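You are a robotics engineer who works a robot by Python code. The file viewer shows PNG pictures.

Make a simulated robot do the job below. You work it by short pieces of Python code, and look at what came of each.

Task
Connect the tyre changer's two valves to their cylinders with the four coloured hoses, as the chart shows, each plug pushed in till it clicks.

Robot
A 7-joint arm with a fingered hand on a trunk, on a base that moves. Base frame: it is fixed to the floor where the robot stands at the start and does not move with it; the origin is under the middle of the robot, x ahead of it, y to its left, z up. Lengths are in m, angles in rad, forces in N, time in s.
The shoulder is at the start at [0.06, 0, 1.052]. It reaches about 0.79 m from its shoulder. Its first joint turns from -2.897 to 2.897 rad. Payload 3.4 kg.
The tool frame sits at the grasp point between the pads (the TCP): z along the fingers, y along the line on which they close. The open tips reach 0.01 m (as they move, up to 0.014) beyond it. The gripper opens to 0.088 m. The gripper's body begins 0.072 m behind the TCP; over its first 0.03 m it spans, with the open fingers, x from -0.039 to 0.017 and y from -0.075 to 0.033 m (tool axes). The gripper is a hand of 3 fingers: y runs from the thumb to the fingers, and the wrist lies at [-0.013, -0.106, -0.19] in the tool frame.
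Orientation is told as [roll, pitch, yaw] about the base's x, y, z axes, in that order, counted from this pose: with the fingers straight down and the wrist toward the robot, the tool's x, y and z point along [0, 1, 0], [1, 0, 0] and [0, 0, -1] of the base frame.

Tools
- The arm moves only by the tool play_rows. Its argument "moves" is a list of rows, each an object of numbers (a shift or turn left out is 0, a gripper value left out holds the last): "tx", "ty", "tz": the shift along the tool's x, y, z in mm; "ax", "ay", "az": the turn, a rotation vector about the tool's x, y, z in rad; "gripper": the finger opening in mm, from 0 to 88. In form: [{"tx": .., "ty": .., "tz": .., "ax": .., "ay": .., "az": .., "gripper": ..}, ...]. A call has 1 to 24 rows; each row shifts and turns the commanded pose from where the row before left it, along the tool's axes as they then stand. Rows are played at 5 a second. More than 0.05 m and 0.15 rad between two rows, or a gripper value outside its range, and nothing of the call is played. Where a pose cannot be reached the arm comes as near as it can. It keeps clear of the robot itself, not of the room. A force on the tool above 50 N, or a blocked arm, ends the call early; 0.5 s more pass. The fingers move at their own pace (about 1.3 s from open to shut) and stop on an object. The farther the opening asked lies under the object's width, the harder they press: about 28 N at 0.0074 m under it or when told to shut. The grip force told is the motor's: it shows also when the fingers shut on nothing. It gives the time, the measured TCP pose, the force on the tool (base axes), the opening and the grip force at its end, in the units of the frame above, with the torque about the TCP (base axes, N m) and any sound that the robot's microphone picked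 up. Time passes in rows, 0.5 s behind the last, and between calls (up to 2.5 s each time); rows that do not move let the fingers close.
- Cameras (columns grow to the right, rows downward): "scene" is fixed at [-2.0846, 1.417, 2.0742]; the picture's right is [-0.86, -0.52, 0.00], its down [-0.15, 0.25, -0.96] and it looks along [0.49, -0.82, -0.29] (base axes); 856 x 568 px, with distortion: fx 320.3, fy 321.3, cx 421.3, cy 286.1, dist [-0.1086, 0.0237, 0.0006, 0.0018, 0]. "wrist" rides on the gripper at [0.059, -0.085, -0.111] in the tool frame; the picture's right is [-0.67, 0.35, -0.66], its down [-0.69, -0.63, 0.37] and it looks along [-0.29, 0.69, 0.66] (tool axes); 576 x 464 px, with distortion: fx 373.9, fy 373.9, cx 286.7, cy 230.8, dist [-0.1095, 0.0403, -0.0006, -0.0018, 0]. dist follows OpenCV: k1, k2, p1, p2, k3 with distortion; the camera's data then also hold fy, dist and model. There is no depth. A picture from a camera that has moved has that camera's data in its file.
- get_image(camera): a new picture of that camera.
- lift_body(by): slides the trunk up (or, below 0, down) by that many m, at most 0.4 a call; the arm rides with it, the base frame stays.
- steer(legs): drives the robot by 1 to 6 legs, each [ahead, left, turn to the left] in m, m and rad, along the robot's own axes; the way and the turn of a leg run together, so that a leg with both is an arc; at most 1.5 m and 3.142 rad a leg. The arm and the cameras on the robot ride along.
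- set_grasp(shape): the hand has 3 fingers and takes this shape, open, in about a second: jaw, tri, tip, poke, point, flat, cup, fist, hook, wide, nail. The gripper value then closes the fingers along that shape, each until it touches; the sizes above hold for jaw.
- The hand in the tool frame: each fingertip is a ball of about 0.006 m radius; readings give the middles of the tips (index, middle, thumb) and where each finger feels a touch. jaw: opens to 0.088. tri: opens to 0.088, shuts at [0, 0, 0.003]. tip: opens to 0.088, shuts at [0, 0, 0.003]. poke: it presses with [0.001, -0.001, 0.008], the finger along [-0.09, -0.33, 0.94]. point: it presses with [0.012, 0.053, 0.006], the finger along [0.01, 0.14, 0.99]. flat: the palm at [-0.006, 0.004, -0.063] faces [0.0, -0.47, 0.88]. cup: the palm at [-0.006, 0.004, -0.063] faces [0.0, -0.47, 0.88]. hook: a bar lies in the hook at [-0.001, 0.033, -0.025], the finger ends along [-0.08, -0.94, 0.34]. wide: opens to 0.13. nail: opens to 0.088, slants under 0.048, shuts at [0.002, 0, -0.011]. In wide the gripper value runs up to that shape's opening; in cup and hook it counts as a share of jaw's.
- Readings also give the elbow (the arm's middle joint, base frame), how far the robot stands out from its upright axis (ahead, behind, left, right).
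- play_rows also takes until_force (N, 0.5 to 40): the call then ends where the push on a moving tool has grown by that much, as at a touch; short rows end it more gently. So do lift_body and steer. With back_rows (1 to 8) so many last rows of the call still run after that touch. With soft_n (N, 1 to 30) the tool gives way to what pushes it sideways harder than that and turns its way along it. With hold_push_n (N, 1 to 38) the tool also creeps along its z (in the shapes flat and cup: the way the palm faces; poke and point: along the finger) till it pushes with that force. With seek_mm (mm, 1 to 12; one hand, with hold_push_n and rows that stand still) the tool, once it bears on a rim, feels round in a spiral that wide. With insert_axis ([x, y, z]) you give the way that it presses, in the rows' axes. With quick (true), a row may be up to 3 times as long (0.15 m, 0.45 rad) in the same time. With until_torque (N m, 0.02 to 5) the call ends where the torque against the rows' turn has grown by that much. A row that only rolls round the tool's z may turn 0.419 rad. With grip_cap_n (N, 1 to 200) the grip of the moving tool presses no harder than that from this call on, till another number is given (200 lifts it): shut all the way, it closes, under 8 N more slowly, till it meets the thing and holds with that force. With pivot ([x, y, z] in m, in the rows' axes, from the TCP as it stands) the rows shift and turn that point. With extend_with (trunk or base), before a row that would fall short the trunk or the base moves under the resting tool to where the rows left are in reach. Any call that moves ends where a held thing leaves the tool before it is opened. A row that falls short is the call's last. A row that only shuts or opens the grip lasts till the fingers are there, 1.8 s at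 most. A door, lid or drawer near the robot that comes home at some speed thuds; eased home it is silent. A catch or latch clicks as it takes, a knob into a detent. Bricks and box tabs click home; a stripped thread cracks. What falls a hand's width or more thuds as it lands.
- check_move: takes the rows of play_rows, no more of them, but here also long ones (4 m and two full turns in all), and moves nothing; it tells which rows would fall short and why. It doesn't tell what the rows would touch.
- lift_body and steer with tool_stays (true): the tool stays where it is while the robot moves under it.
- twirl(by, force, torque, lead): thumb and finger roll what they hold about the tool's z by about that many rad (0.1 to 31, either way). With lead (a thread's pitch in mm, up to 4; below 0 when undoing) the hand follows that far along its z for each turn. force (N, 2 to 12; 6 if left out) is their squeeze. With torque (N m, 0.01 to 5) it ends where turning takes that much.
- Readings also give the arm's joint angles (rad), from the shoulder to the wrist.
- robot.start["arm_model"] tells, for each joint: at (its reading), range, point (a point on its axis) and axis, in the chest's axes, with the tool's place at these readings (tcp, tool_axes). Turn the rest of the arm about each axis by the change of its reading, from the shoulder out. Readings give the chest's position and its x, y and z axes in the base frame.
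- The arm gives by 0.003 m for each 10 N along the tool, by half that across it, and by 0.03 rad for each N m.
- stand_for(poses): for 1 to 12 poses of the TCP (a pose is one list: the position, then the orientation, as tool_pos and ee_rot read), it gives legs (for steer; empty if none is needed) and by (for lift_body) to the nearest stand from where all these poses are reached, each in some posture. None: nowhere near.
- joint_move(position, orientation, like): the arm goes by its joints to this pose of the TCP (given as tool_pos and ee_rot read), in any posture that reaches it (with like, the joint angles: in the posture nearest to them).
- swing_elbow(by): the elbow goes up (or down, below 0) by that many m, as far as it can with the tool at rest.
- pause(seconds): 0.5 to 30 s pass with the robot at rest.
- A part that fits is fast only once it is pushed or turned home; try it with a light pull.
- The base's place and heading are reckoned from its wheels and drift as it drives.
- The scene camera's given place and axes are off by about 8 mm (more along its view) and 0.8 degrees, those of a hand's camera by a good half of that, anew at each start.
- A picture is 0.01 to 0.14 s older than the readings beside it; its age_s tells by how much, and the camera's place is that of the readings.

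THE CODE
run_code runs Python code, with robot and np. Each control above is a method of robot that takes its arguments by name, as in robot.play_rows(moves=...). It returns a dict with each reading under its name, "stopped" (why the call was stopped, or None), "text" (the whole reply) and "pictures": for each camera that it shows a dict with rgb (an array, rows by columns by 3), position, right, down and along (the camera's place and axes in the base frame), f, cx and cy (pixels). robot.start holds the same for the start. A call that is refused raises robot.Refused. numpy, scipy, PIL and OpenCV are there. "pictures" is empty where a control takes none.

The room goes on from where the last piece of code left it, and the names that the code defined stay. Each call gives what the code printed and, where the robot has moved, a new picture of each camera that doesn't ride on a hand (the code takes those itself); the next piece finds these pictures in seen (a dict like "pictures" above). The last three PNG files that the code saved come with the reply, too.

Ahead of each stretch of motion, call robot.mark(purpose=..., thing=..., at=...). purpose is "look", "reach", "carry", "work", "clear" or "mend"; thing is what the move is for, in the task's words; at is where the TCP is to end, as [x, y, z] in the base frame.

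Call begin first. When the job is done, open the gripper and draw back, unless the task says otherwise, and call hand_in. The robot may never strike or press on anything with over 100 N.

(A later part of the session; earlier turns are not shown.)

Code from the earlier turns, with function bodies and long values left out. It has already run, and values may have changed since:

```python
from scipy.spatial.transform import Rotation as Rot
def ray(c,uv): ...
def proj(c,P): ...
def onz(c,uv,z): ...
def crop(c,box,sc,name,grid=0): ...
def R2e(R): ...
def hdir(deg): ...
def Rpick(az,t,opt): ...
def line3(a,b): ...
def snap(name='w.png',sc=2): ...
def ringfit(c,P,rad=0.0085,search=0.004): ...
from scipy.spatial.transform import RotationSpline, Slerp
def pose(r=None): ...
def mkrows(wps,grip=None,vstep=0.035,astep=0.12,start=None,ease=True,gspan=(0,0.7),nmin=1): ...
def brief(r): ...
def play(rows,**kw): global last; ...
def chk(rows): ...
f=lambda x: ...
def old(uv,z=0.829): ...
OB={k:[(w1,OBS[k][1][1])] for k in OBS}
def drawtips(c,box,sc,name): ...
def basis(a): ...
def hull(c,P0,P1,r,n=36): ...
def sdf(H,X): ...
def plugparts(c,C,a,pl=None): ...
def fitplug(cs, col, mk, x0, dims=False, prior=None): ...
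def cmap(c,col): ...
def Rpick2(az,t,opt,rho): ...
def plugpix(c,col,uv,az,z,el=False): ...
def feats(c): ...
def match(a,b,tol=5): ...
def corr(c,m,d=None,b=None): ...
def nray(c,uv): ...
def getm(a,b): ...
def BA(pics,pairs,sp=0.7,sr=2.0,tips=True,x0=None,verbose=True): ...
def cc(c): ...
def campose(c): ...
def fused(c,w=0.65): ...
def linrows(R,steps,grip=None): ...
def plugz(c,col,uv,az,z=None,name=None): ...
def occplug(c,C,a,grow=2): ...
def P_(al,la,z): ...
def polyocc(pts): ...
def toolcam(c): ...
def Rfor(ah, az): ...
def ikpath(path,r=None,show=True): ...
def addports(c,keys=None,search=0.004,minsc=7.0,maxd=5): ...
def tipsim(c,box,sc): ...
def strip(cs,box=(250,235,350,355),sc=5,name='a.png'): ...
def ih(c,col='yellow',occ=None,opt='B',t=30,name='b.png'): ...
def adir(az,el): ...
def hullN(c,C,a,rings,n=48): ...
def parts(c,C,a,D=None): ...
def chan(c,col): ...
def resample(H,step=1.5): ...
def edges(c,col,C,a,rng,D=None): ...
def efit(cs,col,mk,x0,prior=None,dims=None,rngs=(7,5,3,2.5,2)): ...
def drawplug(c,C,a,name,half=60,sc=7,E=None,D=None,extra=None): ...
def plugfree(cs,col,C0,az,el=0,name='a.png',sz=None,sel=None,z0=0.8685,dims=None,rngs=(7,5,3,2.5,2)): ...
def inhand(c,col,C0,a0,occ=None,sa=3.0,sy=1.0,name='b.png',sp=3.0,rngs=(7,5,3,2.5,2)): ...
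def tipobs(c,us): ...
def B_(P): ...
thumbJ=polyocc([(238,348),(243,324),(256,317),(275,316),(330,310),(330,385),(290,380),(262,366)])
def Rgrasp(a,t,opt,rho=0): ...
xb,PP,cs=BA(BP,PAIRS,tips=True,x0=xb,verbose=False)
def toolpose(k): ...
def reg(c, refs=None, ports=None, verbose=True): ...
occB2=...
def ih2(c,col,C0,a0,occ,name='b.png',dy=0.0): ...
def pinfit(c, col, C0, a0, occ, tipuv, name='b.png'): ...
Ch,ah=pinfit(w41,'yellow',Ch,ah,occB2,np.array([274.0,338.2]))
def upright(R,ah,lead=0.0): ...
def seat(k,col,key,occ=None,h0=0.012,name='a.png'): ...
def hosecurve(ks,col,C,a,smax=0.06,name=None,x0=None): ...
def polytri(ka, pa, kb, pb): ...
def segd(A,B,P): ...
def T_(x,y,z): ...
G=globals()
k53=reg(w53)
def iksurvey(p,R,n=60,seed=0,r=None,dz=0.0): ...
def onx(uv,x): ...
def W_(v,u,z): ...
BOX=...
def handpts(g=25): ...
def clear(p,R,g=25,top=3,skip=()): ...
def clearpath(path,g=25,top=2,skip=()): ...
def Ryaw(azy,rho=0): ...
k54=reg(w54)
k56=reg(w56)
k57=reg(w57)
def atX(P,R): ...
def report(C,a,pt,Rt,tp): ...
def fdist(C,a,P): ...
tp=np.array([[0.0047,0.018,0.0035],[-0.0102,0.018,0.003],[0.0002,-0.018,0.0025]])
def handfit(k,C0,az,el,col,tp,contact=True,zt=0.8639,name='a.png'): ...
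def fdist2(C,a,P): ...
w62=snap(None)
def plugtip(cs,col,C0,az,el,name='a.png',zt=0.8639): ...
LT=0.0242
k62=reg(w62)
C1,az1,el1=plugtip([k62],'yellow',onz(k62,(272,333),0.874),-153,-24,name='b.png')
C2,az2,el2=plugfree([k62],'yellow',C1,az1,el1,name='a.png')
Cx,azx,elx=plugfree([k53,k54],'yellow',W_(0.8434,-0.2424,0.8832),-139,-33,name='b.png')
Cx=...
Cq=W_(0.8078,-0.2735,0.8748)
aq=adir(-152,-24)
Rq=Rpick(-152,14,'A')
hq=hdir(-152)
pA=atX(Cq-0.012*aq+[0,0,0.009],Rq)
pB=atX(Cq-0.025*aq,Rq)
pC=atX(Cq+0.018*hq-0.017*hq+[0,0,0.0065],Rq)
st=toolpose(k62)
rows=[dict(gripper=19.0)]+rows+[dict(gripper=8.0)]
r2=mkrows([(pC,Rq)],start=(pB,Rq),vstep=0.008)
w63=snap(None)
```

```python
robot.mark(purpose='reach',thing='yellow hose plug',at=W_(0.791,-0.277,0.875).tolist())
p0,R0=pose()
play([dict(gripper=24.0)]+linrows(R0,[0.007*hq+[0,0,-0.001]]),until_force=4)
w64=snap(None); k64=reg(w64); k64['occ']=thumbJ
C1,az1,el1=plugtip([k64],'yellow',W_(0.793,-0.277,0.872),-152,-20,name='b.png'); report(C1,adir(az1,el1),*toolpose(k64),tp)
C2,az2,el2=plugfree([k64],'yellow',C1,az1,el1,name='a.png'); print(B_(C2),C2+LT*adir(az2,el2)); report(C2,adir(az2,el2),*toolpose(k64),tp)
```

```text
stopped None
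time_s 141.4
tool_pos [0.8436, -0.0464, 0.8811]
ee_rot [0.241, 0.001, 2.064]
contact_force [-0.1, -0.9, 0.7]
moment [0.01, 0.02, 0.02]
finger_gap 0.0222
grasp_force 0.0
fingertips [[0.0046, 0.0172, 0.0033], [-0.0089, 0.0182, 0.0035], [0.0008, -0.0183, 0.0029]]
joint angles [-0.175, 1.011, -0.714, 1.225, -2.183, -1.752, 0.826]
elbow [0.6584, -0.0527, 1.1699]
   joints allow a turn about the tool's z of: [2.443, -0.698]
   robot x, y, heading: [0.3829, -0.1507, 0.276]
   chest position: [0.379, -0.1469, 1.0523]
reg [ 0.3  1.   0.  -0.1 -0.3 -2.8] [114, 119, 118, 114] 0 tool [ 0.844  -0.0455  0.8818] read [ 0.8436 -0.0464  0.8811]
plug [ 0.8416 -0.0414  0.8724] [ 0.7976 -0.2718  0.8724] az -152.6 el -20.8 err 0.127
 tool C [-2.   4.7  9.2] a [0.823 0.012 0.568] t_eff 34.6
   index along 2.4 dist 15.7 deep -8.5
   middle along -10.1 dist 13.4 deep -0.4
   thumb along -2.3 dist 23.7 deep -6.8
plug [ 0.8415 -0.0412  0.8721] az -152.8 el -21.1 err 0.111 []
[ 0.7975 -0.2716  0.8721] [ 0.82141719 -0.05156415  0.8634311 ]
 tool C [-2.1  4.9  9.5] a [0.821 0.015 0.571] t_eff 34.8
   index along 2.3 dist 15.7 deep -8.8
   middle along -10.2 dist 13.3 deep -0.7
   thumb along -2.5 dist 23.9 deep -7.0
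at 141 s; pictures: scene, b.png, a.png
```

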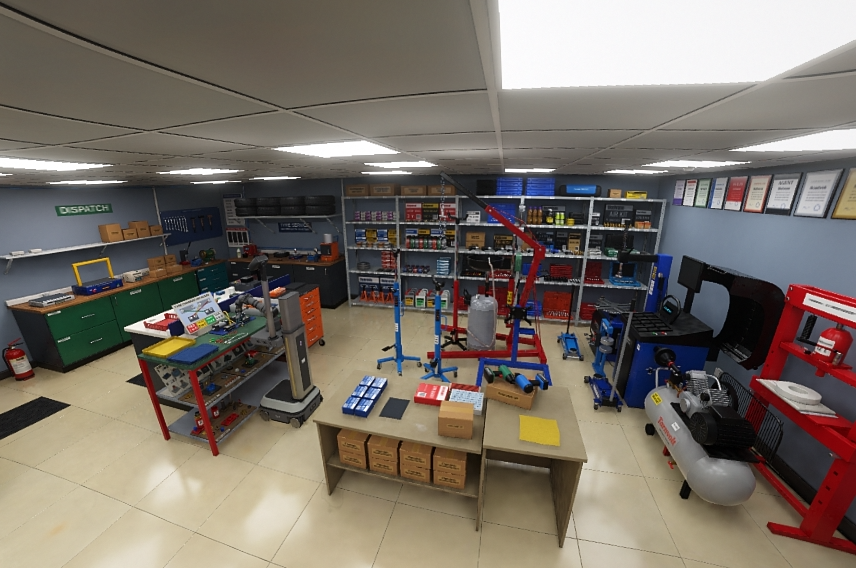

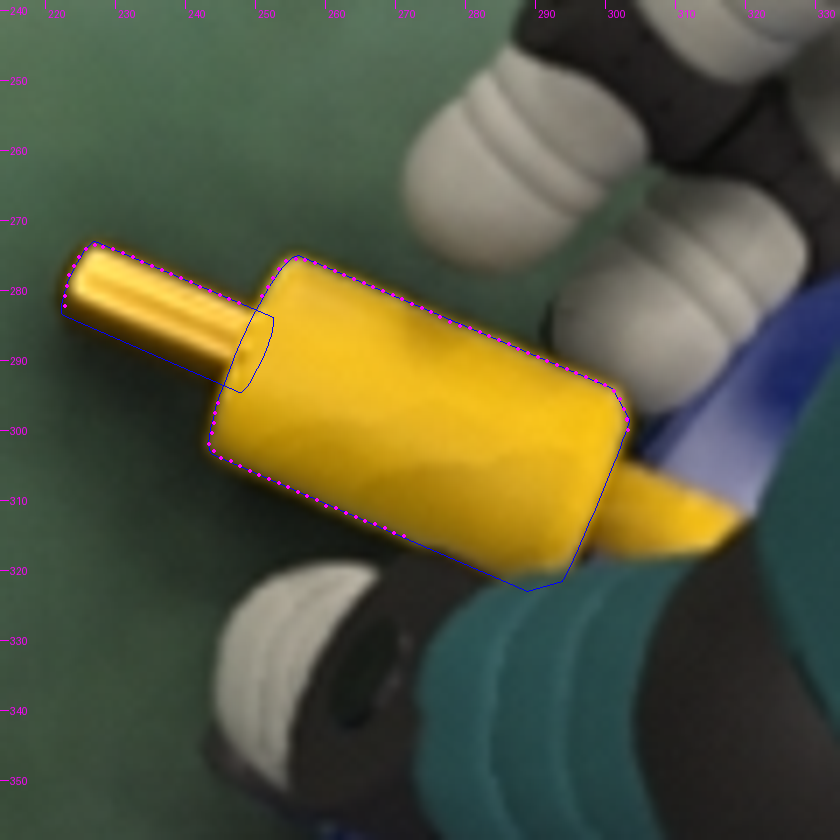

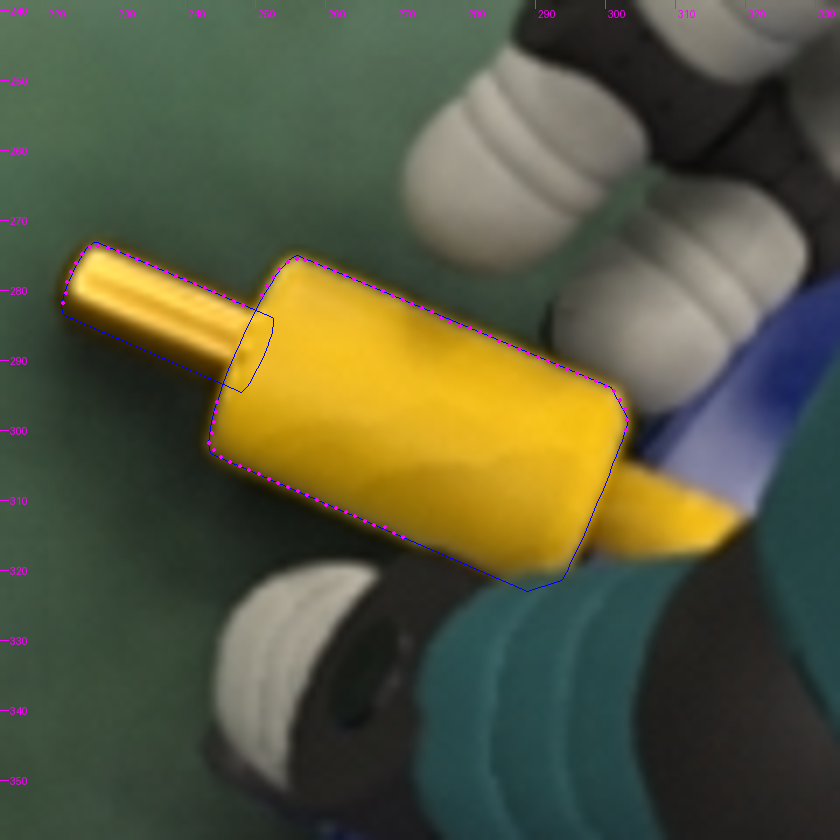

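```python
BOX['plate']=((0.8105,0.99),(-0.491,-0.056),(0.86,0.868))
X0=np.array([-0.001,0,0.0017]); an=adir(-152.7,-21); Cn=(C1+C2)/2
Rg=Rgrasp(an,34,'A',4); pg=Cn+0.0008*an-Rg@(X0+[0,0.002,0])
report(Cn,an,pg,Rg,tp); print(clear(pg,Rg,23,4)); print(clear(pg+0.002*Rg[:,1],Rg,11,4))
st=toolpose(k64); mid=(st[0]+pg)/2+0.0015*hq
rows=mkrows([(mid,Rg),(pg,Rg)],start=st,vstep=0.004,astep=0.05,ease=False); clearpath(mkrows.path,23,2)
```

```text
tool C [-1.7  2.   1.3] a [ 0.829 -0.     0.559] t_eff 34.0
   index along 6.5 dist 16.1 deep -1.7
   middle along -6.1 dist 17.2 deep 6.2
   thumb along 2.2 dist 20.0 deep -0.0
[(np.float64(2.0), 'table', 'middle'), (np.float64(2.3), 'plate', 'middle'), (np.float64(6.7), 'V34', 'thenar'), (np.float64(10.5), 'V12', 'middleP')]
[(np.float64(1.4), 'plate', 'middle'), (np.float64(1.8), 'table', 'middle'), (np.float64(10.5), 'V12', 'middleP'), (np.float64(11.6), 'V34', 'thenar')]
[ 0.7968 -0.2757  0.8795] [(np.float64(4.5), 'plate', 'middle'), (np.float64(7.3), 'table', 'middle')]
[ 0.7963 -0.2753  0.8768] [(np.float64(3.7), 'plate', 'middle'), (np.float64(5.1), 'table', 'middle')]
[ 0.7967 -0.274   0.8737] [(np.float64(2.0), 'table', 'middle'), (np.float64(2.3), 'plate', 'middle')]
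at 141 s; pictures: none, as the robot has not moved
```

```python
play(rows,until_force=3)
w65=snap(None); k65=reg(w65); k65['occ']=thumbJ
C1,az1,el1=plugtip([k65],'yellow',Cn,-152,-21,name='b.png'); report(C1,adir(az1,el1),*toolpose(k65),tp)
C2,az2,el2=plugfree([k65],'yellow',C1,az1,el1,name=None); print(B_(C2),C2+LT*adir(az2,el2)); report(C2,adir(az2,el2),*toolpose(k65),tp); print(clear(*toolpose(k65),23,3))
```

```text
stopped None
time_s 142.5
tool_pos [0.8404, -0.0446, 0.8716]
ee_rot [0.233, -0.063, 2.073]
contact_force [0.0, -0.1, -0.4]
moment [-0.06, 0.0, 0.01]
finger_gap 0.0222
grasp_force 0.1
fingertips [[0.0046, 0.0172, 0.0033], [-0.0089, 0.0182, 0.0035], [0.0008, -0.0183, 0.0029]]
joint angles [-0.141, 1.037, -0.684, 1.215, -2.157, -1.775, 0.791]
elbow [0.6622, -0.0529, 1.1662]
   joints allow a turn about the tool's z of: [2.443, -0.698]
   robot x, y, heading: [0.3829, -0.1507, 0.276]
   chest position: [0.3791, -0.1469, 1.0523]
reg [ 1.3 -0.4 -0.2 -1.1 -0.9 -0.9] [148, 147, 127, 194] 0 tool [ 0.8413 -0.0434  0.874 ] read [ 0.8404 -0.0446  0.8716]
plug [ 0.8418 -0.0412  0.873 ] [ 0.7978 -0.2717  0.873 ] az -153.6 el -22.0 err 0.113
 tool C [-1.7  1.6  0.8] a [0.816 0.014 0.578] t_eff 35.3
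   index along 7.1 dist 16.4 deep -1.5
   middle along -5.4 dist 17.8 deep 6.7
   thumb along 2.3 dist 19.6 deep 0.3
plug [ 0.8418 -0.0413  0.8731] az -153.7 el -22.0 err 0.109 []
[ 0.7978 -0.2718  0.8731] [ 0.82174162 -0.05129693  0.86406903]
 tool C [-1.7  1.5  0.6] a [0.815 0.016 0.579] t_eff 35.4
   index along 7.1 dist 16.5 deep -1.3
   middle along -5.3 dist 18.0 deep 6.9
   thumb along 2.3 dist 19.5 deep 0.5
[(np.float64(2.2), 'table', 'middle'), (np.float64(2.3), 'plate', 'middle'), (np.float64(7.2), 'V34', 'thenar')]
at 142 s; pictures: scene, b.png
```

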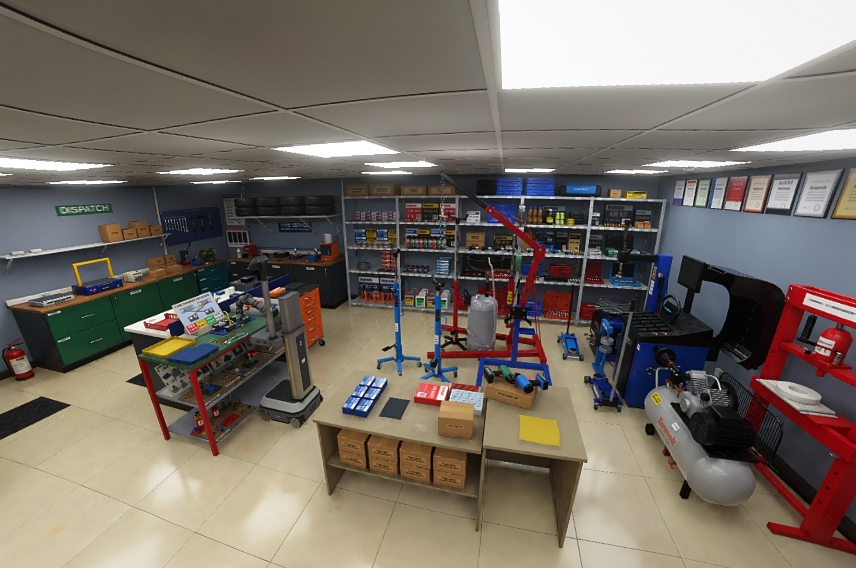

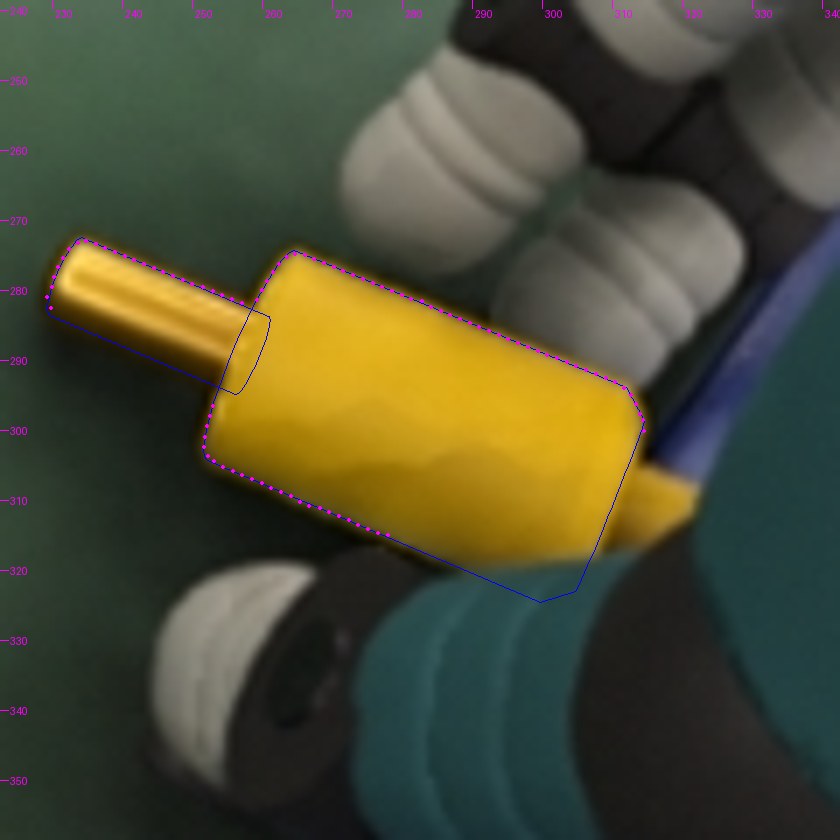

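```python
play([dict(gripper=0.0),dict()],grip_cap_n=22)
w66=snap(None); strip([w65,w66],(215,230,345,360),5)
```

```text
stopped None
time_s 143.9
tool_pos [0.8404, -0.0446, 0.8717]
ee_rot [0.233, -0.063, 2.073]
contact_force [-0.5, 1.0, 0.7]
moment [0.0, 0.01, 0.02]
finger_gap 0.008
grasp_force 21.8
fingertips [[0.0054, 0.0107, 0.0026], [-0.01, 0.0101, 0.0026], [-0.0001, -0.0087, 0.0022]]
joint angles [-0.143, 1.035, -0.684, 1.215, -2.157, -1.775, 0.791]
elbow [0.6635, -0.0546, 1.1628]
   mean force: [-0.04, 0.02, -0.01]
   touch: [[0.0055, 0.0084, 0.0026], [-0.0085, 0.0079, 0.0008], [0.0001, -0.0051, 0.0025]]
   joints allow a turn about the tool's z of: [2.443, -0.698]
   robot x, y, heading: [0.3829, -0.1507, 0.276]
   chest position: [0.3791, -0.1469, 1.0523]
at 144 s; pictures: scene, a.png
```

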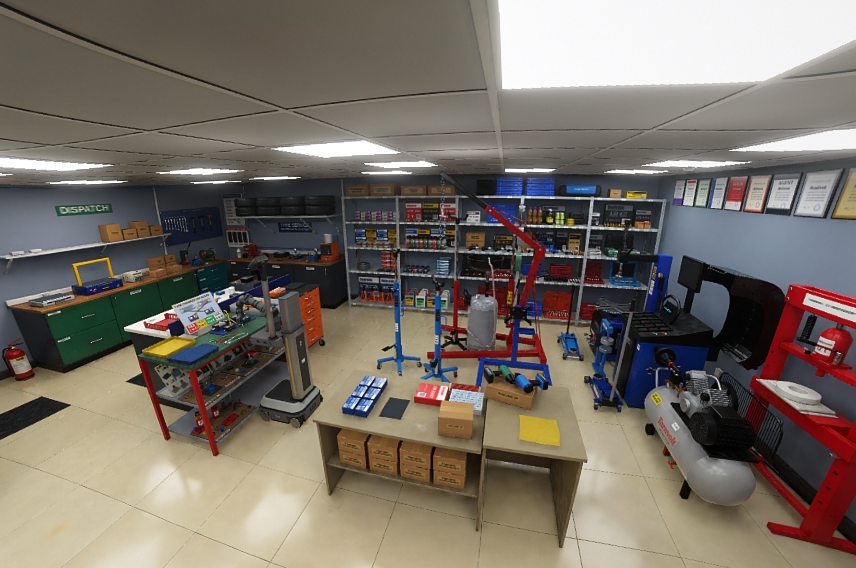

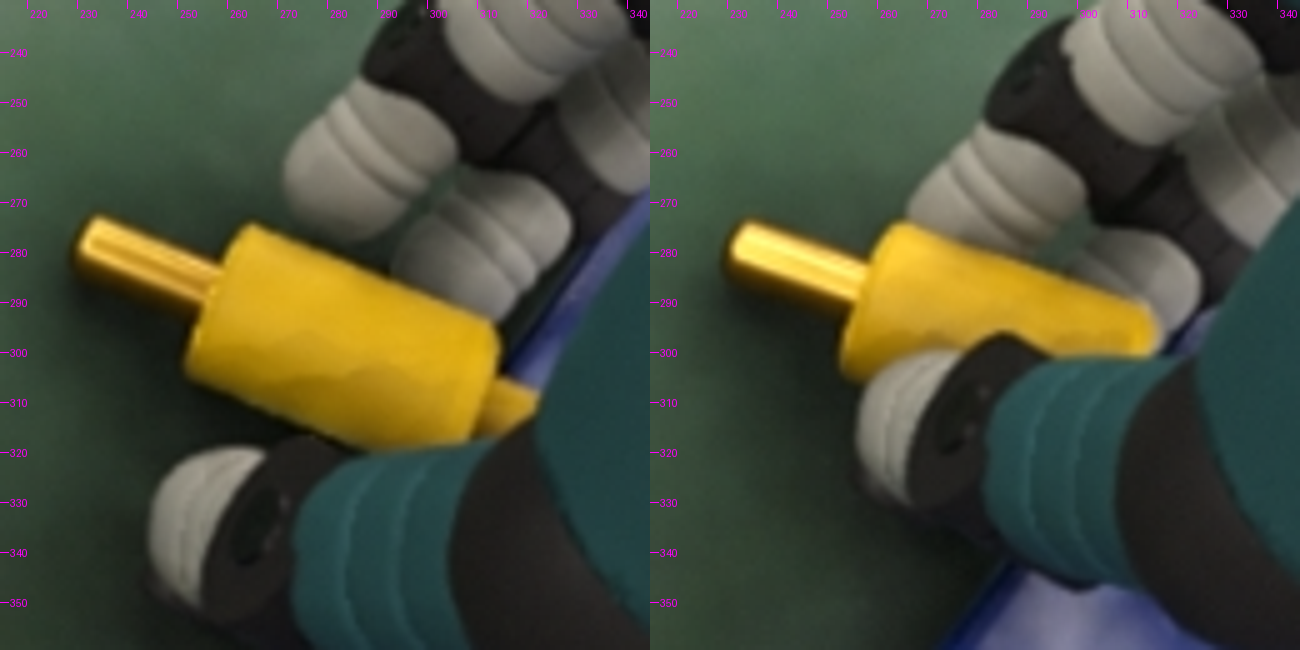

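```python
occA=polyocc([(254,320),(258,305),(268,299),(277,298),(284,294),(294,299),(320,300),(330,275),(360,240),(576,240),(576,464),(300,464),(290,345),(260,335)])
def ihA(c,col,C0,a0,name='b.png',sy=0.5,occ=None):
    t=toolcam(c); t['occ']=occA if occ is None else occ
    tp_=np.array(c['r']['fingertips']); y=(tp_[2,1]+0.0102+(tp_[0,1]+tp_[1,1])/2-0.0088)/2; C0=np.array(C0,float); C0[1]=y
    a0=a0/np.linalg.norm(a0); e2=np.array([0,1.,0]); e2=e2-a0*(e2@a0); e2/=np.linalg.norm(e2); e3=np.cross(a0,e2)
    def mk(x):
        a=a0+np.radians(x[3])*e2+np.radians(x[4])*e3
        return [(C0+(x[0]*a0+x[1]*e2+x[2]*e3)*1e-3,a/np.linalg.norm(a))]
    x,e=efit([t],col,mk,np.zeros(5),prior=lambda x:np.r_[x[0]/3,x[1]/sy,x[2]/2,(mk(x)[0][1][1])/0.04,x[4]/10]); C,a=mk(x)[0]
    if name: drawplug(t,C,a,name,E=efit.E[0])
    print('inhand',x.round(2),round(e,3),'C',(C*1e3).round(1),'a',a.round(3),'t_eff',np.degrees(np.arctan2(a[2],abs(a[0]))).round(1),'tip',((C+a*LT)*1e3).round(1)); return C,a
Ch,ah=ihA(w66,'yellow',[-0.0017,0.0015,0.0007],np.array([0.815,0,0.579]))
for phi in (-150,-165,180,165):
    Ri=Rfor(ah,phi+16); pi_=PP['C']+[0,0,0.013]-Ri@Ch; print(phi,clear(pi_,Ri,10,4)); q=ikpath([(pi_,Ri)]*3,show=False); print('   ',q.round(2))
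```

```text
inhand [-0.25  0.16 -1.07  0.08  3.06] 0.21 C [-1.3  1.7 -0.3] a [0.783 0.001 0.622] t_eff 38.4 tip [17.7  1.7 14.7]
-150 [(np.float64(0.5), 'cylCD', 'index'), (np.float64(42.1), 'tray', 'cam'), (np.float64(50.3), 'cylAB', 'index'), (np.float64(50.8), 'chart', 'thumb')]
    [ 0.33  1.17 -0.3   0.72 -1.86 -1.63  0.07]
-165 [(np.float64(0.5), 'cylCD', 'index'), (np.float64(40.9), 'V34', 'cam'), (np.float64(42.3), 'cylAB', 'index'), (np.float64(49.0), 'chart', 'middle')]
    [ 0.21  0.93 -0.37  1.18 -1.73 -1.38 -0.01]
180 [(np.float64(0.5), 'cylCD', 'index'), (np.float64(36.2), 'cylAB', 'index'), (np.float64(36.8), 'V34', 'cam'), (np.float64(46.3), 'chart', 'middle')]
    [ 0.05  0.79 -0.48  1.48 -1.54 -1.17 -0.03]
165 [(np.float64(0.5), 'cylCD', 'index'), (np.float64(32.3), 'cylAB', 'index'), (np.float64(37.4), 'V34', 'cam'), (np.float64(44.3), 'chart', 'middle')]
    [-0.11  0.69 -0.57  1.68 -1.33 -0.93 -0.04]
at 144 s; pictures: b.png
```

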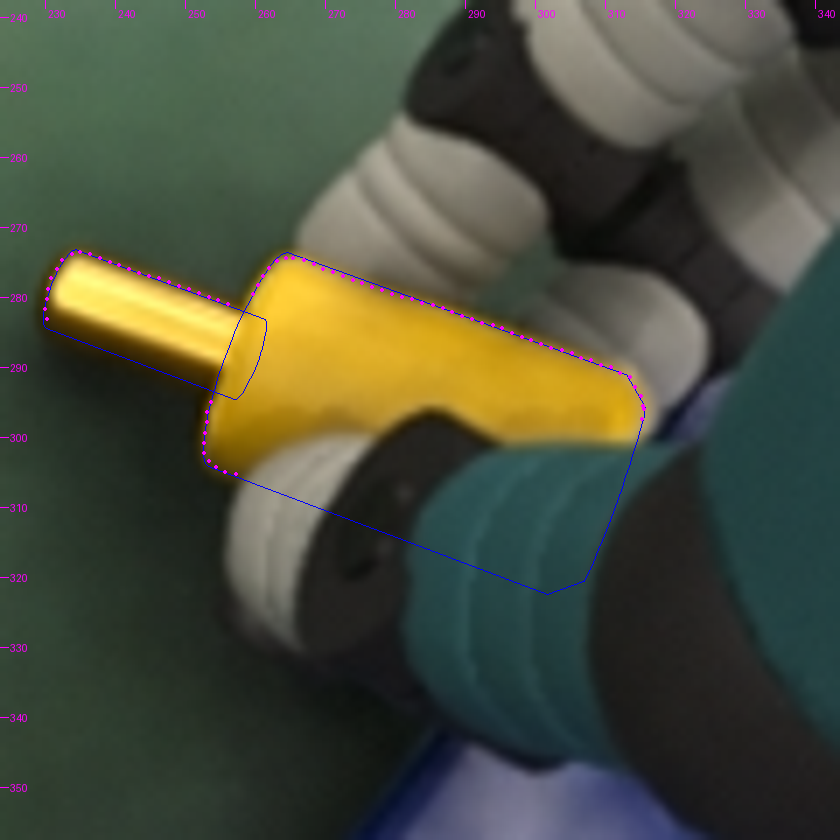

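```python
p0,R0=toolpose(k65); Ri=Rfor(ah,196); S=Slerp([0,1],Rot.from_matrix([R0,Ri])); Sm=lambda s:S(s).as_matrix()
def atC(P,R): return (np.array(P)-R@Ch,R)
wp=[atC(W_(0.797,-0.273,0.897),Sm(0.04)),atC(W_(0.82,-0.285,0.945),Sm(0.42)),atC(W_(0.895,-0.306,0.978),Sm(0.88)),atC(PP['C']+[0,0,LT+0.012],Ri)]
rows=mkrows(wp,start=(p0,R0),vstep=0.014,astep=0.08); clearpath(mkrows.path,10,2); print(ikpath(mkrows.path,show=False).round(2)); print(len(rows),robot.check_move(moves=rows[:24])['text'])
```

```text
[ 0.7965 -0.2739  0.8805] [(np.float64(4.5), 'plate', 'middle'), (np.float64(8.4), 'table', 'middle')]
[ 0.7962 -0.2746  0.892 ] [(np.float64(14.7), 'V12', 'middle'), (np.float64(14.8), 'plate', 'middle')]
[ 0.7963 -0.2756  0.9028] [(np.float64(21.6), 'V12', 'middle'), (np.float64(25.5), 'plate', 'middle')]
[ 0.7982 -0.2773  0.9125] [(np.float64(28.8), 'V12', 'middle'), (np.float64(29.4), 'V34', 'thumb')]
[ 0.8017 -0.2795  0.9213] [(np.float64(30.9), 'V34', 'thumb'), (np.float64(35.9), 'V12', 'middle')]
[ 0.8064 -0.282   0.9293] [(np.float64(31.6), 'V34', 'thumb'), (np.float64(40.0), 'sp34', 'thumb')]
[ 0.8119 -0.2844  0.9366] [(np.float64(33.9), 'V34', 'thumb'), (np.float64(42.3), 'sp34', 'thumb')]
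[ 0.8178 -0.2865  0.9431] [(np.float64(37.7), 'V34', 'thumb'), (np.float64(45.4), 'sp34', 'thumb')]
[ 0.8245 -0.2884  0.9492] [(np.float64(42.0), 'V34', 'thumb'), (np.float64(49.2), 'sp34', 'thumb')]
[ 0.8332 -0.2908  0.9555] [(np.float64(46.7), 'V34', 'thumb'), (np.float64(53.0), 'y2hose', 'middle')]
[ 0.8435 -0.2937  0.9617] [(np.float64(51.6), 'V34', 'thumb'), (np.float64(52.9), 'y2hose', 'middle')]
[ 0.855  -0.2969  0.9673] [(np.float64(53.7), 'y2hose', 'middle'), (np.float64(56.2), 'V34', 'thumb')]
[ 0.8672 -0.3003  0.972 ] [(np.float64(55.3), 'y2hose', 'middle'), (np.float64(56.3), 'cylCD', 'thumb')]
[ 0.8795 -0.3037  0.9753] [(np.float64(50.9), 'cylCD', 'thumb'), (np.float64(57.8), 'y2hose', 'middle')]
[ 0.8916 -0.307   0.9768] [(np.float64(45.4), 'cylCD', 'index'), (np.float64(61.0), 'y2hose', 'middle')]
[ 0.9034 -0.31    0.9766] [(np.float64(40.3), 'cylCD', 'index'), (np.float64(63.2), 'cylAB', 'index')]
[ 0.9156 -0.3128  0.9751] [(np.float64(37.2), 'cylCD', 'index'), (np.float64(60.2), 'cylAB', 'index')]
[ 0.9282 -0.3153  0.9725] [(np.float64(34.5), 'cylCD', 'index'), (np.float64(56.9), 'cylAB', 'index')]
[ 0.9413 -0.3177  0.9687] [(np.float64(30.7), 'cylCD', 'index'), (np.float64(54.2), 'cylAB', 'index')]
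[ 0.9526 -0.3197  0.9644] [(np.float64(26.4), 'cylCD', 'index'), (np.float64(51.7), 'cylAB', 'index')]
[ 0.9586 -0.3208  0.9617] [(np.float64(23.7), 'cylCD', 'index'), (np.float64(46.3), 'chart', 'middle')]
[ 0.03  0.75 -0.52  1.47 -1.56 -1.18  0.03]
21 every row is in reach
fingertips at the last pose, as now bent (base frame): [[1.005, -0.035, 0.956], [1.014, -0.033, 0.967], [1.012, -0.052, 0.96]]
at 144 s; pictures: scene
```

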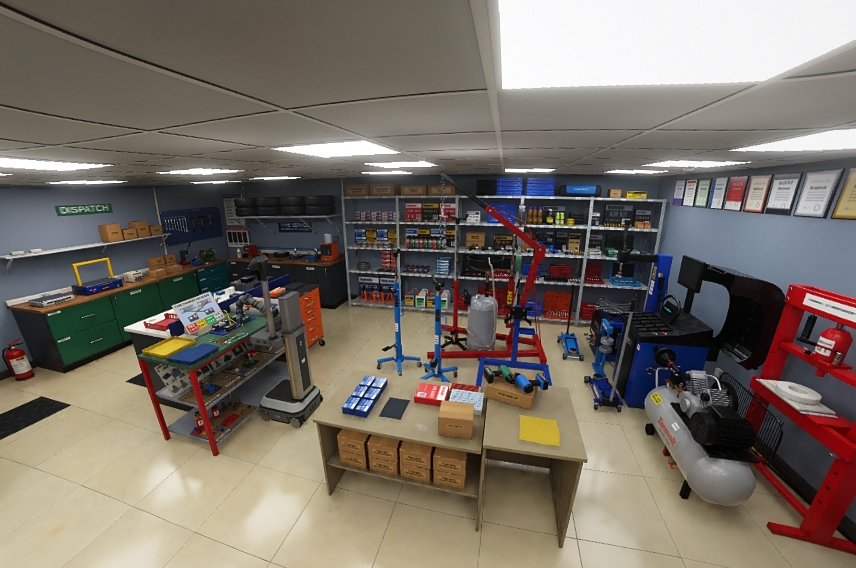

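```python
robot.mark(purpose='carry',thing='yellow hose plug to port C',at=wp[-1][0].tolist())
play(rows)
w67=snap(); addports(w67,['C','B']); k67=reg(w67)
Ch2,ah2=ihA(w67,'yellow',Ch,ah)
```

```text
stopped None
time_s 148.5
tool_pos [1.0078, -0.0452, 0.9622]
ee_rot [-0.903, -0.001, 1.849]
contact_force [0.0, 0.0, -0.2]
moment [-0.02, 0.02, -0.02]
finger_gap 0.0069
grasp_force 21.9
fingertips [[0.0054, 0.0107, 0.0026], [-0.0097, 0.0091, 0.0029], [-0.0001, -0.0087, 0.0022]]
joint angles [-0.028, 0.768, -0.602, 1.48, -1.504, -1.222, 0.021]
elbow [0.6345, -0.0866, 1.2235]
   touch: [[0.0048, 0.0093, 0.003], [-0.0078, 0.0063, 0.0007], [0.0004, -0.0051, 0.0018]]
   joints allow a turn about the tool's z of: [6.283, -4.014]
   robot x, y, heading: [0.3829, -0.1507, 0.276]
   chest position: [0.3791, -0.147, 1.0523]
C [208.3 268.9] [ 4.4 -2.6] 8.95 9.4 False
B [280.6 166. ] [ 2.5 -1.2] 8.84 8.2 True
reg [ 0.2 -0.8 -0.6 -1.7 -0.1 -1. ] [8] 1 tool [ 1.0089 -0.0446  0.9622] read [ 1.0078 -0.0452  0.9622]
inhand [-0.6   0.17 -1.28 -2.96  7.66] 0.355 C [-1.   1.5 -1.7] a [ 0.693 -0.05   0.719] t_eff 46.1 tip [15.8  0.3 15.7]
at 149 s; pictures: scene, w.png, b.png
```

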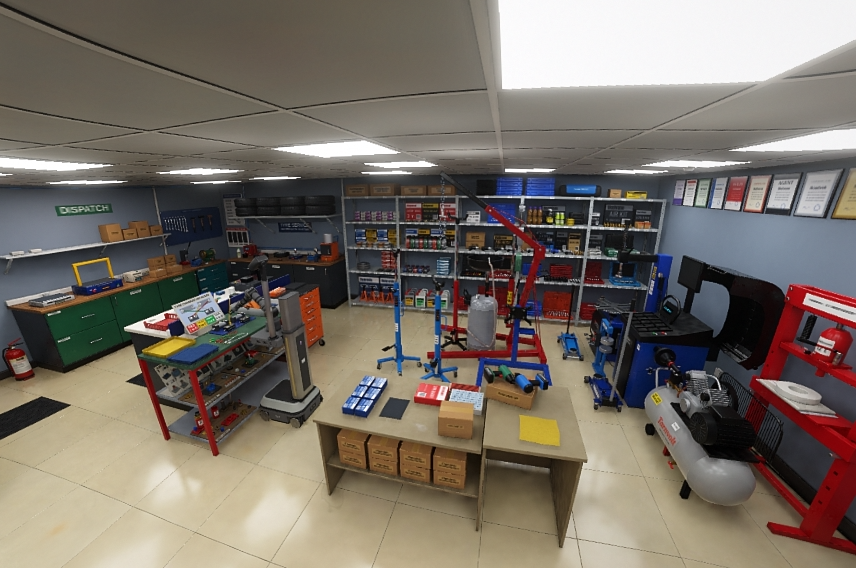

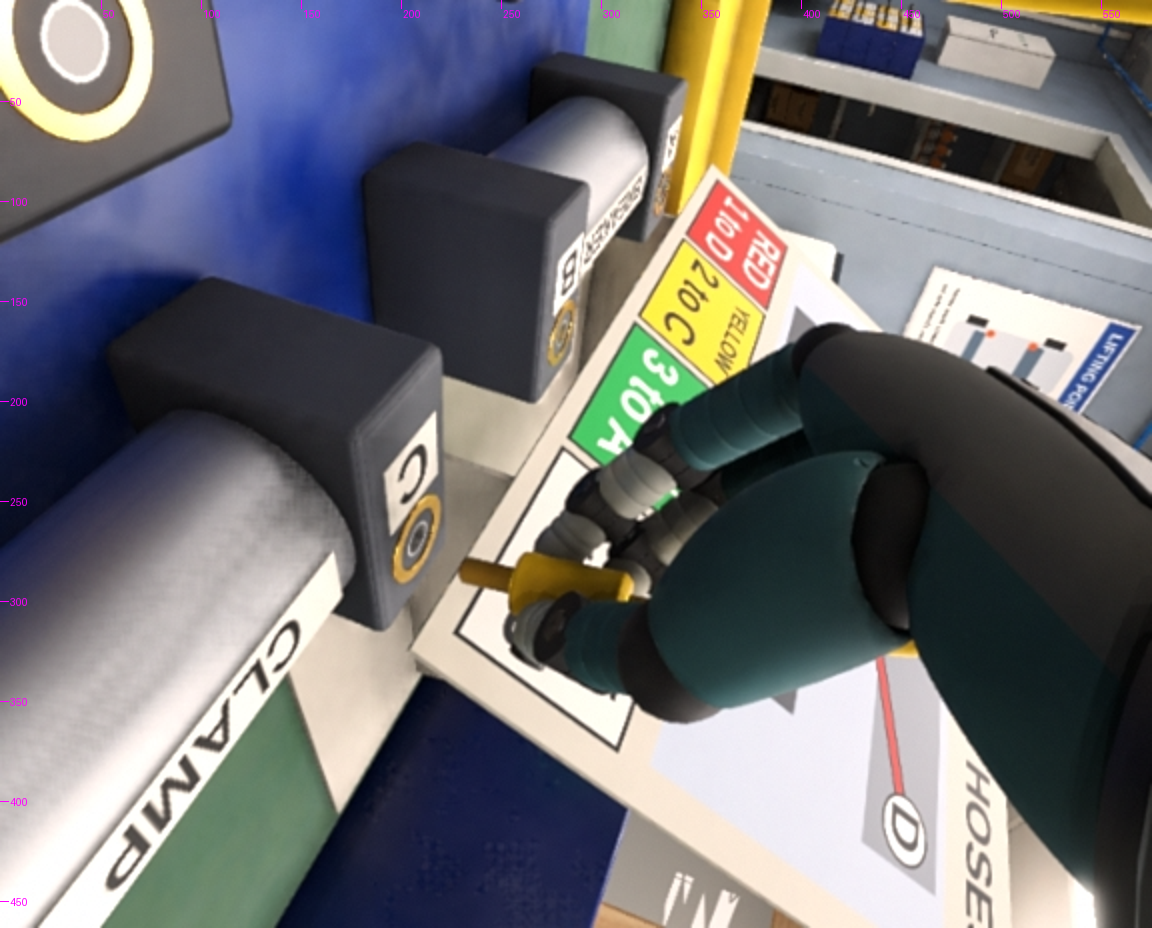

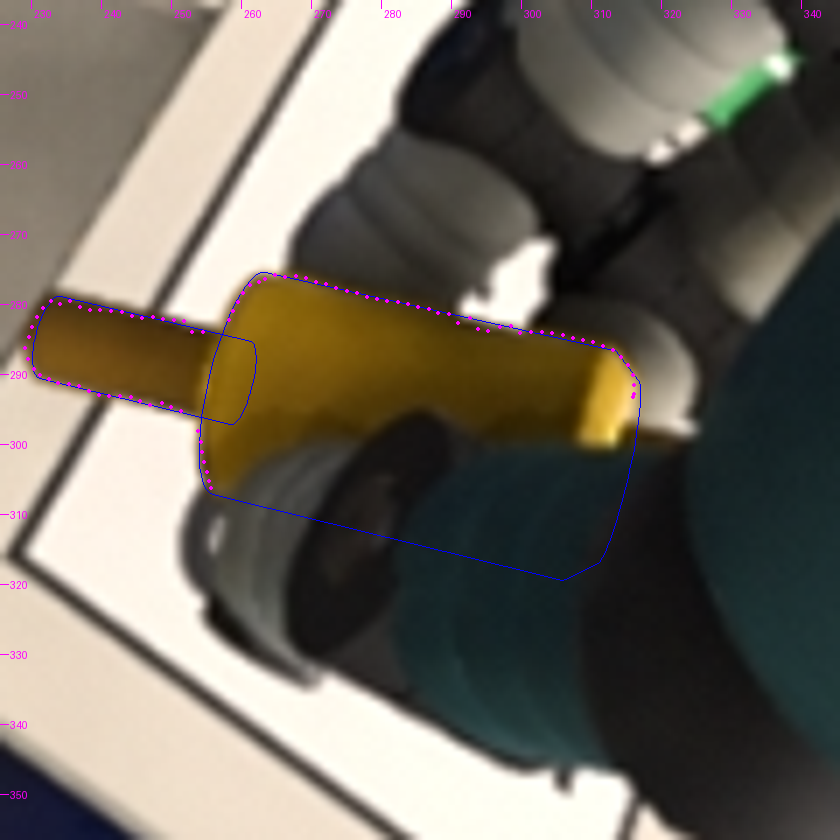

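```python
import re, json
def touches(r):
    l=[x for x in r['text'].split('\n') if x.startswith('touch')]
    return json.loads(re.sub(r'(?<![\d])-(?=[,\]])','null',l[0][7:])) if l else [None]*3
def ihT(c,col,C0,a0,occ,name='b.png',tipuv=None):
    t=toolcam(c); t['occ']=occ; tp_=np.array(c['r']['fingertips']); tc=touches(c['r'])
    a0=a0/np.linalg.norm(a0); e2=np.array([0,1.,0]); e2=e2-a0*(e2@a0); e2/=np.linalg.norm(e2); e3=np.cross(a0,e2)
    def mk(x):
        a=a0+np.radians(x[3])*e2+np.radians(x[4])*e3
        return [(C0+(x[0]*a0+x[1]*e2+x[2]*e3)*1e-3,a/np.linalg.norm(a))]
    def pr(x):
        C,a=mk(x)[0]; o=[x[0]/4,x[3]/8,x[4]/15]
        for P,T,d in zip(tp_,tc,(0.0098,0.0098,0.0102)):
            if T is not None: o+=[(fdist(C,a,P)-d)/7e-4,(fdist(C,a,np.array(T))-0.0066)/7e-4]
        if tipuv is not None: o+=list((proj(t,C+a*LT)-tipuv)/0.3)
        return np.array(o)
    x,e=efit([t],col,mk,np.zeros(5),prior=pr,rngs=(5,3,2.5,2)); C,a=mk(x)[0]
    if name: drawplug(t,C,a,name,E=efit.E[0])
    print('inhand',round(e,3),'C',(C*1e3).round(1),'a',a.round(3),'t_eff',np.degrees(np.arctan2(a[2],abs(a[0]))).round(1),'tip',((C+a*LT)*1e3).round(1),'res',pr(x)[3:].round(1)); return C,a
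ihT(w66,'yellow',Ch,ah,occA,name=None)
Ch2,ah2=ihT(w67,'yellow',Ch2,ah2,occA)
addports(w67,['C','B','p3'],maxd=12); k67=reg(w67); pt,Rt=toolpose(k67)
for key in ('C','B','p3'): print(key,proj(k67,PP[key]).round(1))
print('tip-port',B_(pt+Rt@(Ch2+LT*ah2)-PP['C']),'axis',B_(Rt@ah2))
```

```text
inhand 0.319 C [-1.6  2.3  0.4] a [ 0.798 -0.019  0.603] t_eff 37.1 tip [17.7  1.8 15. ] res [-1.3  0.2  0.8  0.8  1.   1.1]
inhand 0.358 C [-1.5  2.4 -0.6] a [ 0.723 -0.091  0.685] t_eff 43.5 tip [16.   0.2 16. ] res [-0.8  1.6  0.8 -0.3  0.9  0.9]
C [208.3 268.9] [ 4.4 -2.6] 8.95 9.4 True
B [280.6 166. ] [ 2.5 -1.2] 8.84 8.2 True
p3 [38.3 31.1] [15.7 12.8] 7.62 5.3 False
reg [ 0.4 -1.2 -0.7 -1.8 -0.  -1.1] [8] 2 tool [ 1.009  -0.0451  0.9621] read [ 1.0078 -0.0452  0.9622]
C [207.5 269.6]
B [280.6 166.1]
p3 [31.1 17.1]
tip-port [ 0.001  -0.0022  0.0129] axis [ 0.0899 -0.0911 -0.9918]
at 149 s; pictures: b.png
```

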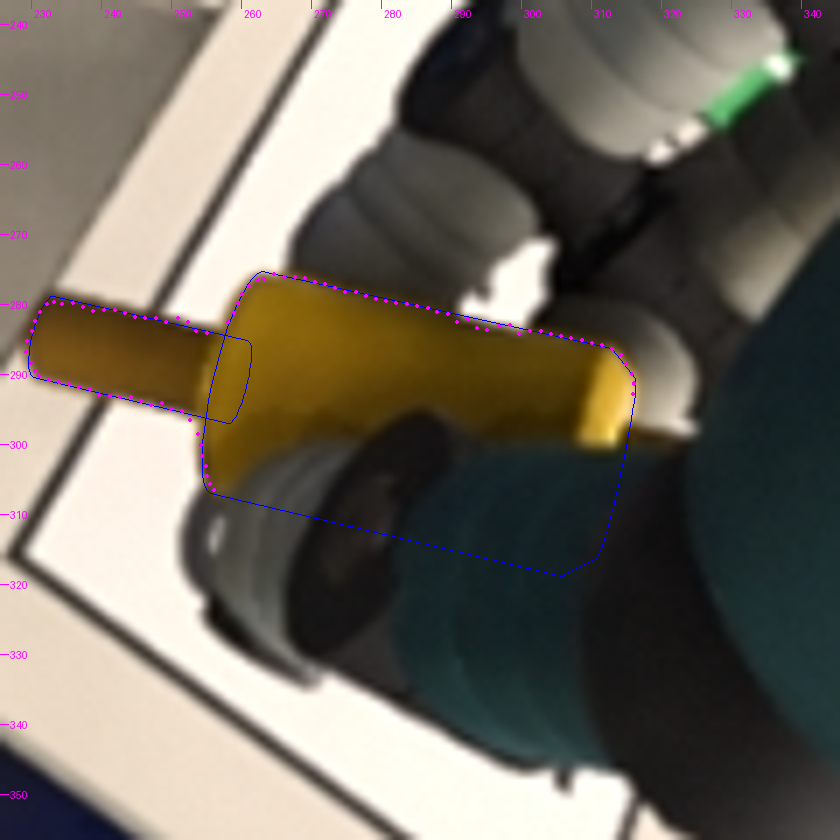

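```python
crop(w67,(0,0,90,80),8,'a.png',10)
OB['p3']=[o for o in OB['p3'] if o[0] is not w67]+[(w67,np.array([37.0,19.8]))]
k67=reg(w67); pt,Rt=toolpose(k67)
for key in ('C','B','p3'): print(key,proj(k67,PP[key]).round(1))
Ch,ah=Ch2,ah2; tipT=Ch+LT*ah
print('tip-port',B_(pt+Rt@tipT-PP['C']),'axis',B_(Rt@ah))
Pc=PP['C'].copy(); v_=ray(k67,(208.3,268.9)); Pc=k67['position']+v_*((Pc-k67['position'])@v_); print(B_(Pc-PP['C']))
Ru=upright(Rt,ah); pn=Pc+[0,0,0.003]-Ru@tipT
rows=mkrows([(pn,Ru)],start=(pt,Rt),vstep=0.005,astep=0.05,ease=False); print(len(rows),clear(pn,Ru,8))
robot.mark(purpose='work',thing='yellow hose plug into port C',at=(pn-[0,0,0.016]).tolist())
play(rows,until_force=4)
w68=snap(None); addports(w68,['C','B'],maxd=12); k68=reg(w68); Ch,ah=ihT(w68,'yellow',Ch,ah,occA); pt,Rt=toolpose(k68)
print('tip-port',B_(pt+Rt@(Ch+LT*ah)-PP['C']),'axis',B_(Rt@ah)); crop(w68,(180,230,330,340),7,'c.png',10)
```

```text
reg [-0.  -2.1 -0.8 -1.6 -0.5 -0.6] [8] 3 tool [ 1.0086 -0.0459  0.962 ] read [ 1.0078 -0.0452  0.9622]
C [208.4 269.4]
B [281.  166.5]
p3 [35.3 19.5]
tip-port [ 0.0003 -0.0029  0.0128] axis [ 0.0905 -0.091  -0.9917]
[-0.0002  0.0001 -0.0001]
3 [(np.float64(15.1), 'cylCD', 'index'), (np.float64(46.0), 'chart', 'middle'), (np.float64(48.3), 'cylAB', 'index')]
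stopped None
time_s 149.6
tool_pos [1.0096, -0.0442, 0.952]
ee_rot [-0.813, -0.089, 1.843]
contact_force [0.7, -0.5, 0.1]
moment [-0.04, -0.04, 0.0]
finger_gap 0.0068
grasp_force 21.9
fingertips [[0.0054, 0.0107, 0.0026], [-0.0105, 0.0083, 0.0037], [-0.0001, -0.0087, 0.0022]]
joint angles [0.017, 0.838, -0.585, 1.382, -1.524, -1.29, 0.162]
elbow [0.6444, -0.0936, 1.2061]
   touch: [[0.0049, 0.0095, 0.0035], [-0.008, 0.0057, 0.0012], [-0.0008, -0.005, 0.0029]]
   joints allow a turn about the tool's z of: [6.283, -4.014]
   robot x, y, heading: [0.3829, -0.1507, 0.276]
   chest position: [0.3791, -0.1471, 1.0523]
C [225.8 282. ] [ 0.8 -0.9] 8.91 8.6 True
B [281.6 170.7] [ 0.3 -0.5] 8.62 8.0 True
reg [-0.3 -0.5 -0.1 -1.1 -0.6 -0.6] [319] 2 tool [ 1.01   -0.045   0.9521] read [ 1.0096 -0.0442  0.952 ]
inhand 0.404 C [-1.4  2.6 -0.4] a [ 0.727 -0.099  0.679] t_eff 43.0 tip [16.2  0.2 16. ] res [-1.   1.7  1.2 -0.4  1.1  1.3]
tip-port [-0.0002 -0.0004  0.0028] axis [-0.0069 -0.0101 -0.9999]
at 150 s; pictures: scene, a.png, b.png, c.png
```

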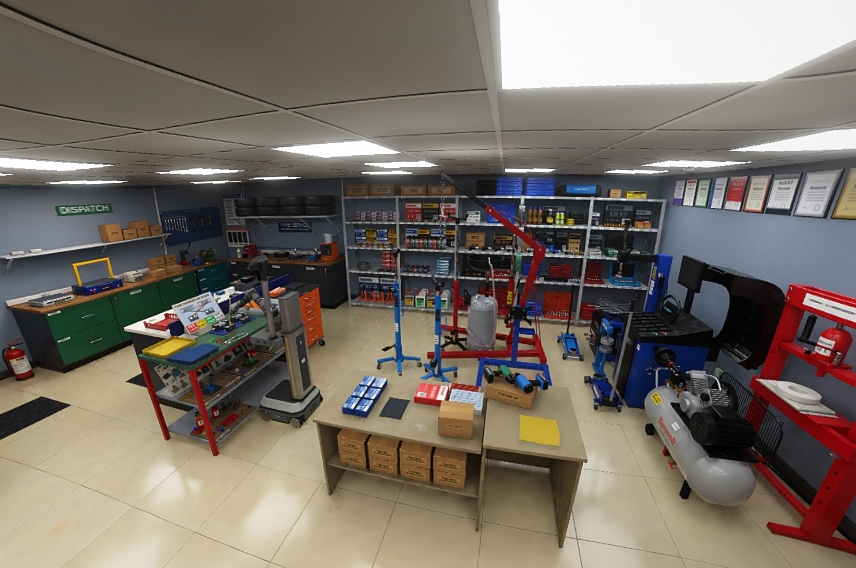

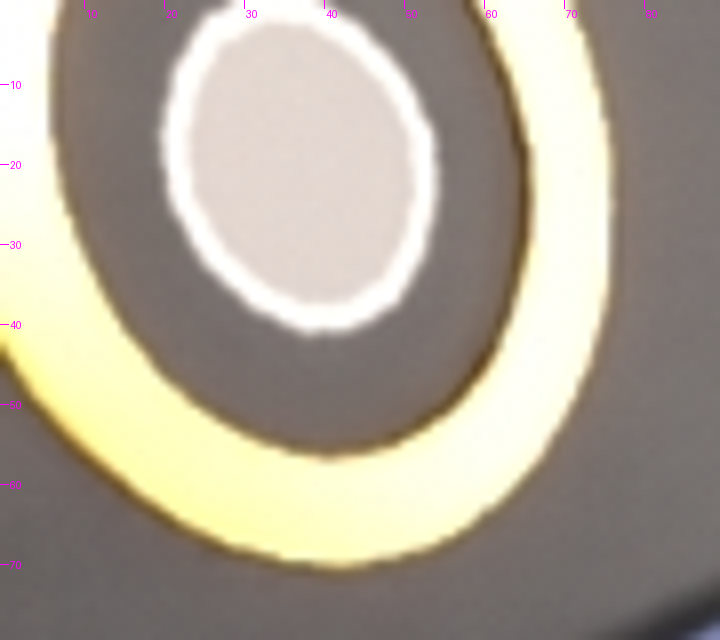

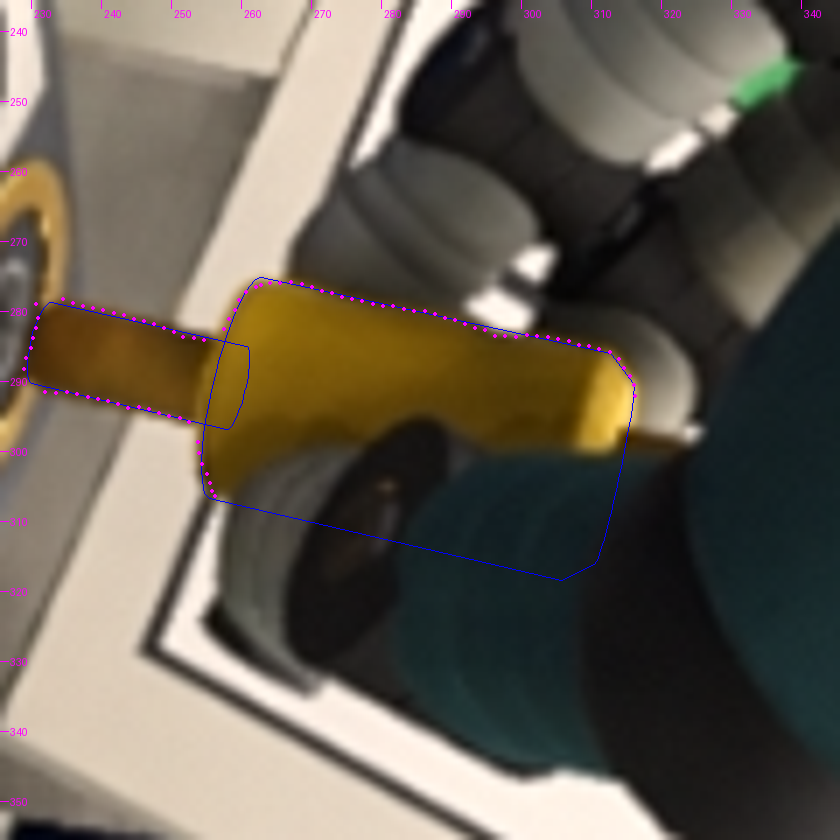

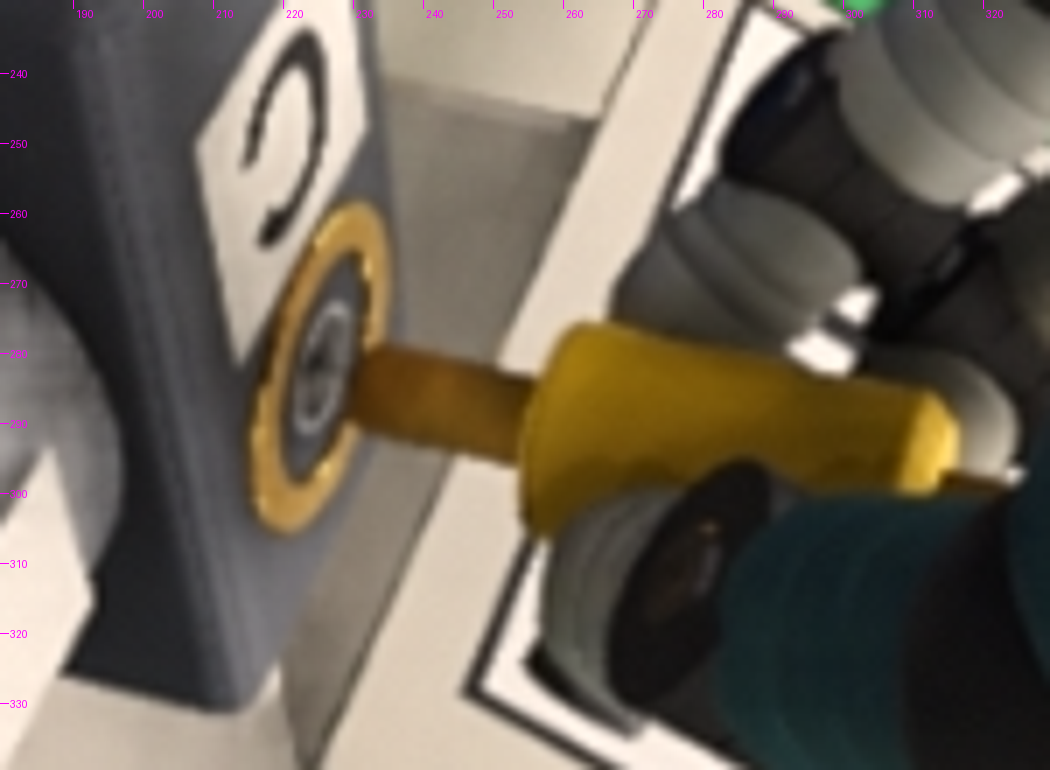

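```python
def tipdepth(key):
    p,R=pose(); return round((PP[key][2]-(p+R@(Ch+LT*ah))[2])*1e3,1)
p0,R0=pose()
play(linrows(R0,[W_(0.0002,0.0003,-0.002)]+[[0,0,-0.002]]*4),until_force=5)
print('depth',tipdepth('C')); w69=snap(None); strip([w68,w69],(200,240,330,340),5)
```

```text
stopped stopped in row 5: the force on the tool changed by as much as was asked; the commanded pose now lies on the row's line, as far along as the tool got
time_s 151.5
tool_pos [1.0094, -0.0444, 0.944]
ee_rot [-0.812, -0.089, 1.842]
contact_force [-0.9, -2.6, 1.3]
moment [-0.09, 0.02, -0.03]
finger_gap 0.0069
grasp_force 21.8
fingertips [[0.0026, 0.0107, 0.0038], [-0.0105, 0.0083, 0.0037], [-0.0001, -0.0087, 0.0022]]
joint angles [0.023, 0.852, -0.578, 1.384, -1.517, -1.286, 0.147]
elbow [0.6494, -0.0921, 1.2002]
   touch: [[0.0025, 0.0091, 0.0038], [-0.0074, 0.0061, 0.0015], [0.0007, -0.0057, 0.0023]]
   joints allow a turn about the tool's z of: [6.283, -4.014]
   robot x, y, heading: [0.3829, -0.1507, 0.276]
   chest position: [0.3788, -0.1474, 1.0523]
   stopped in row 5: the force on the tool changed by as much as was asked; the commanded pose now lies on the row's line, as far along as the tool got
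depth 5.4
at 152 s; pictures: scene, a.png
```

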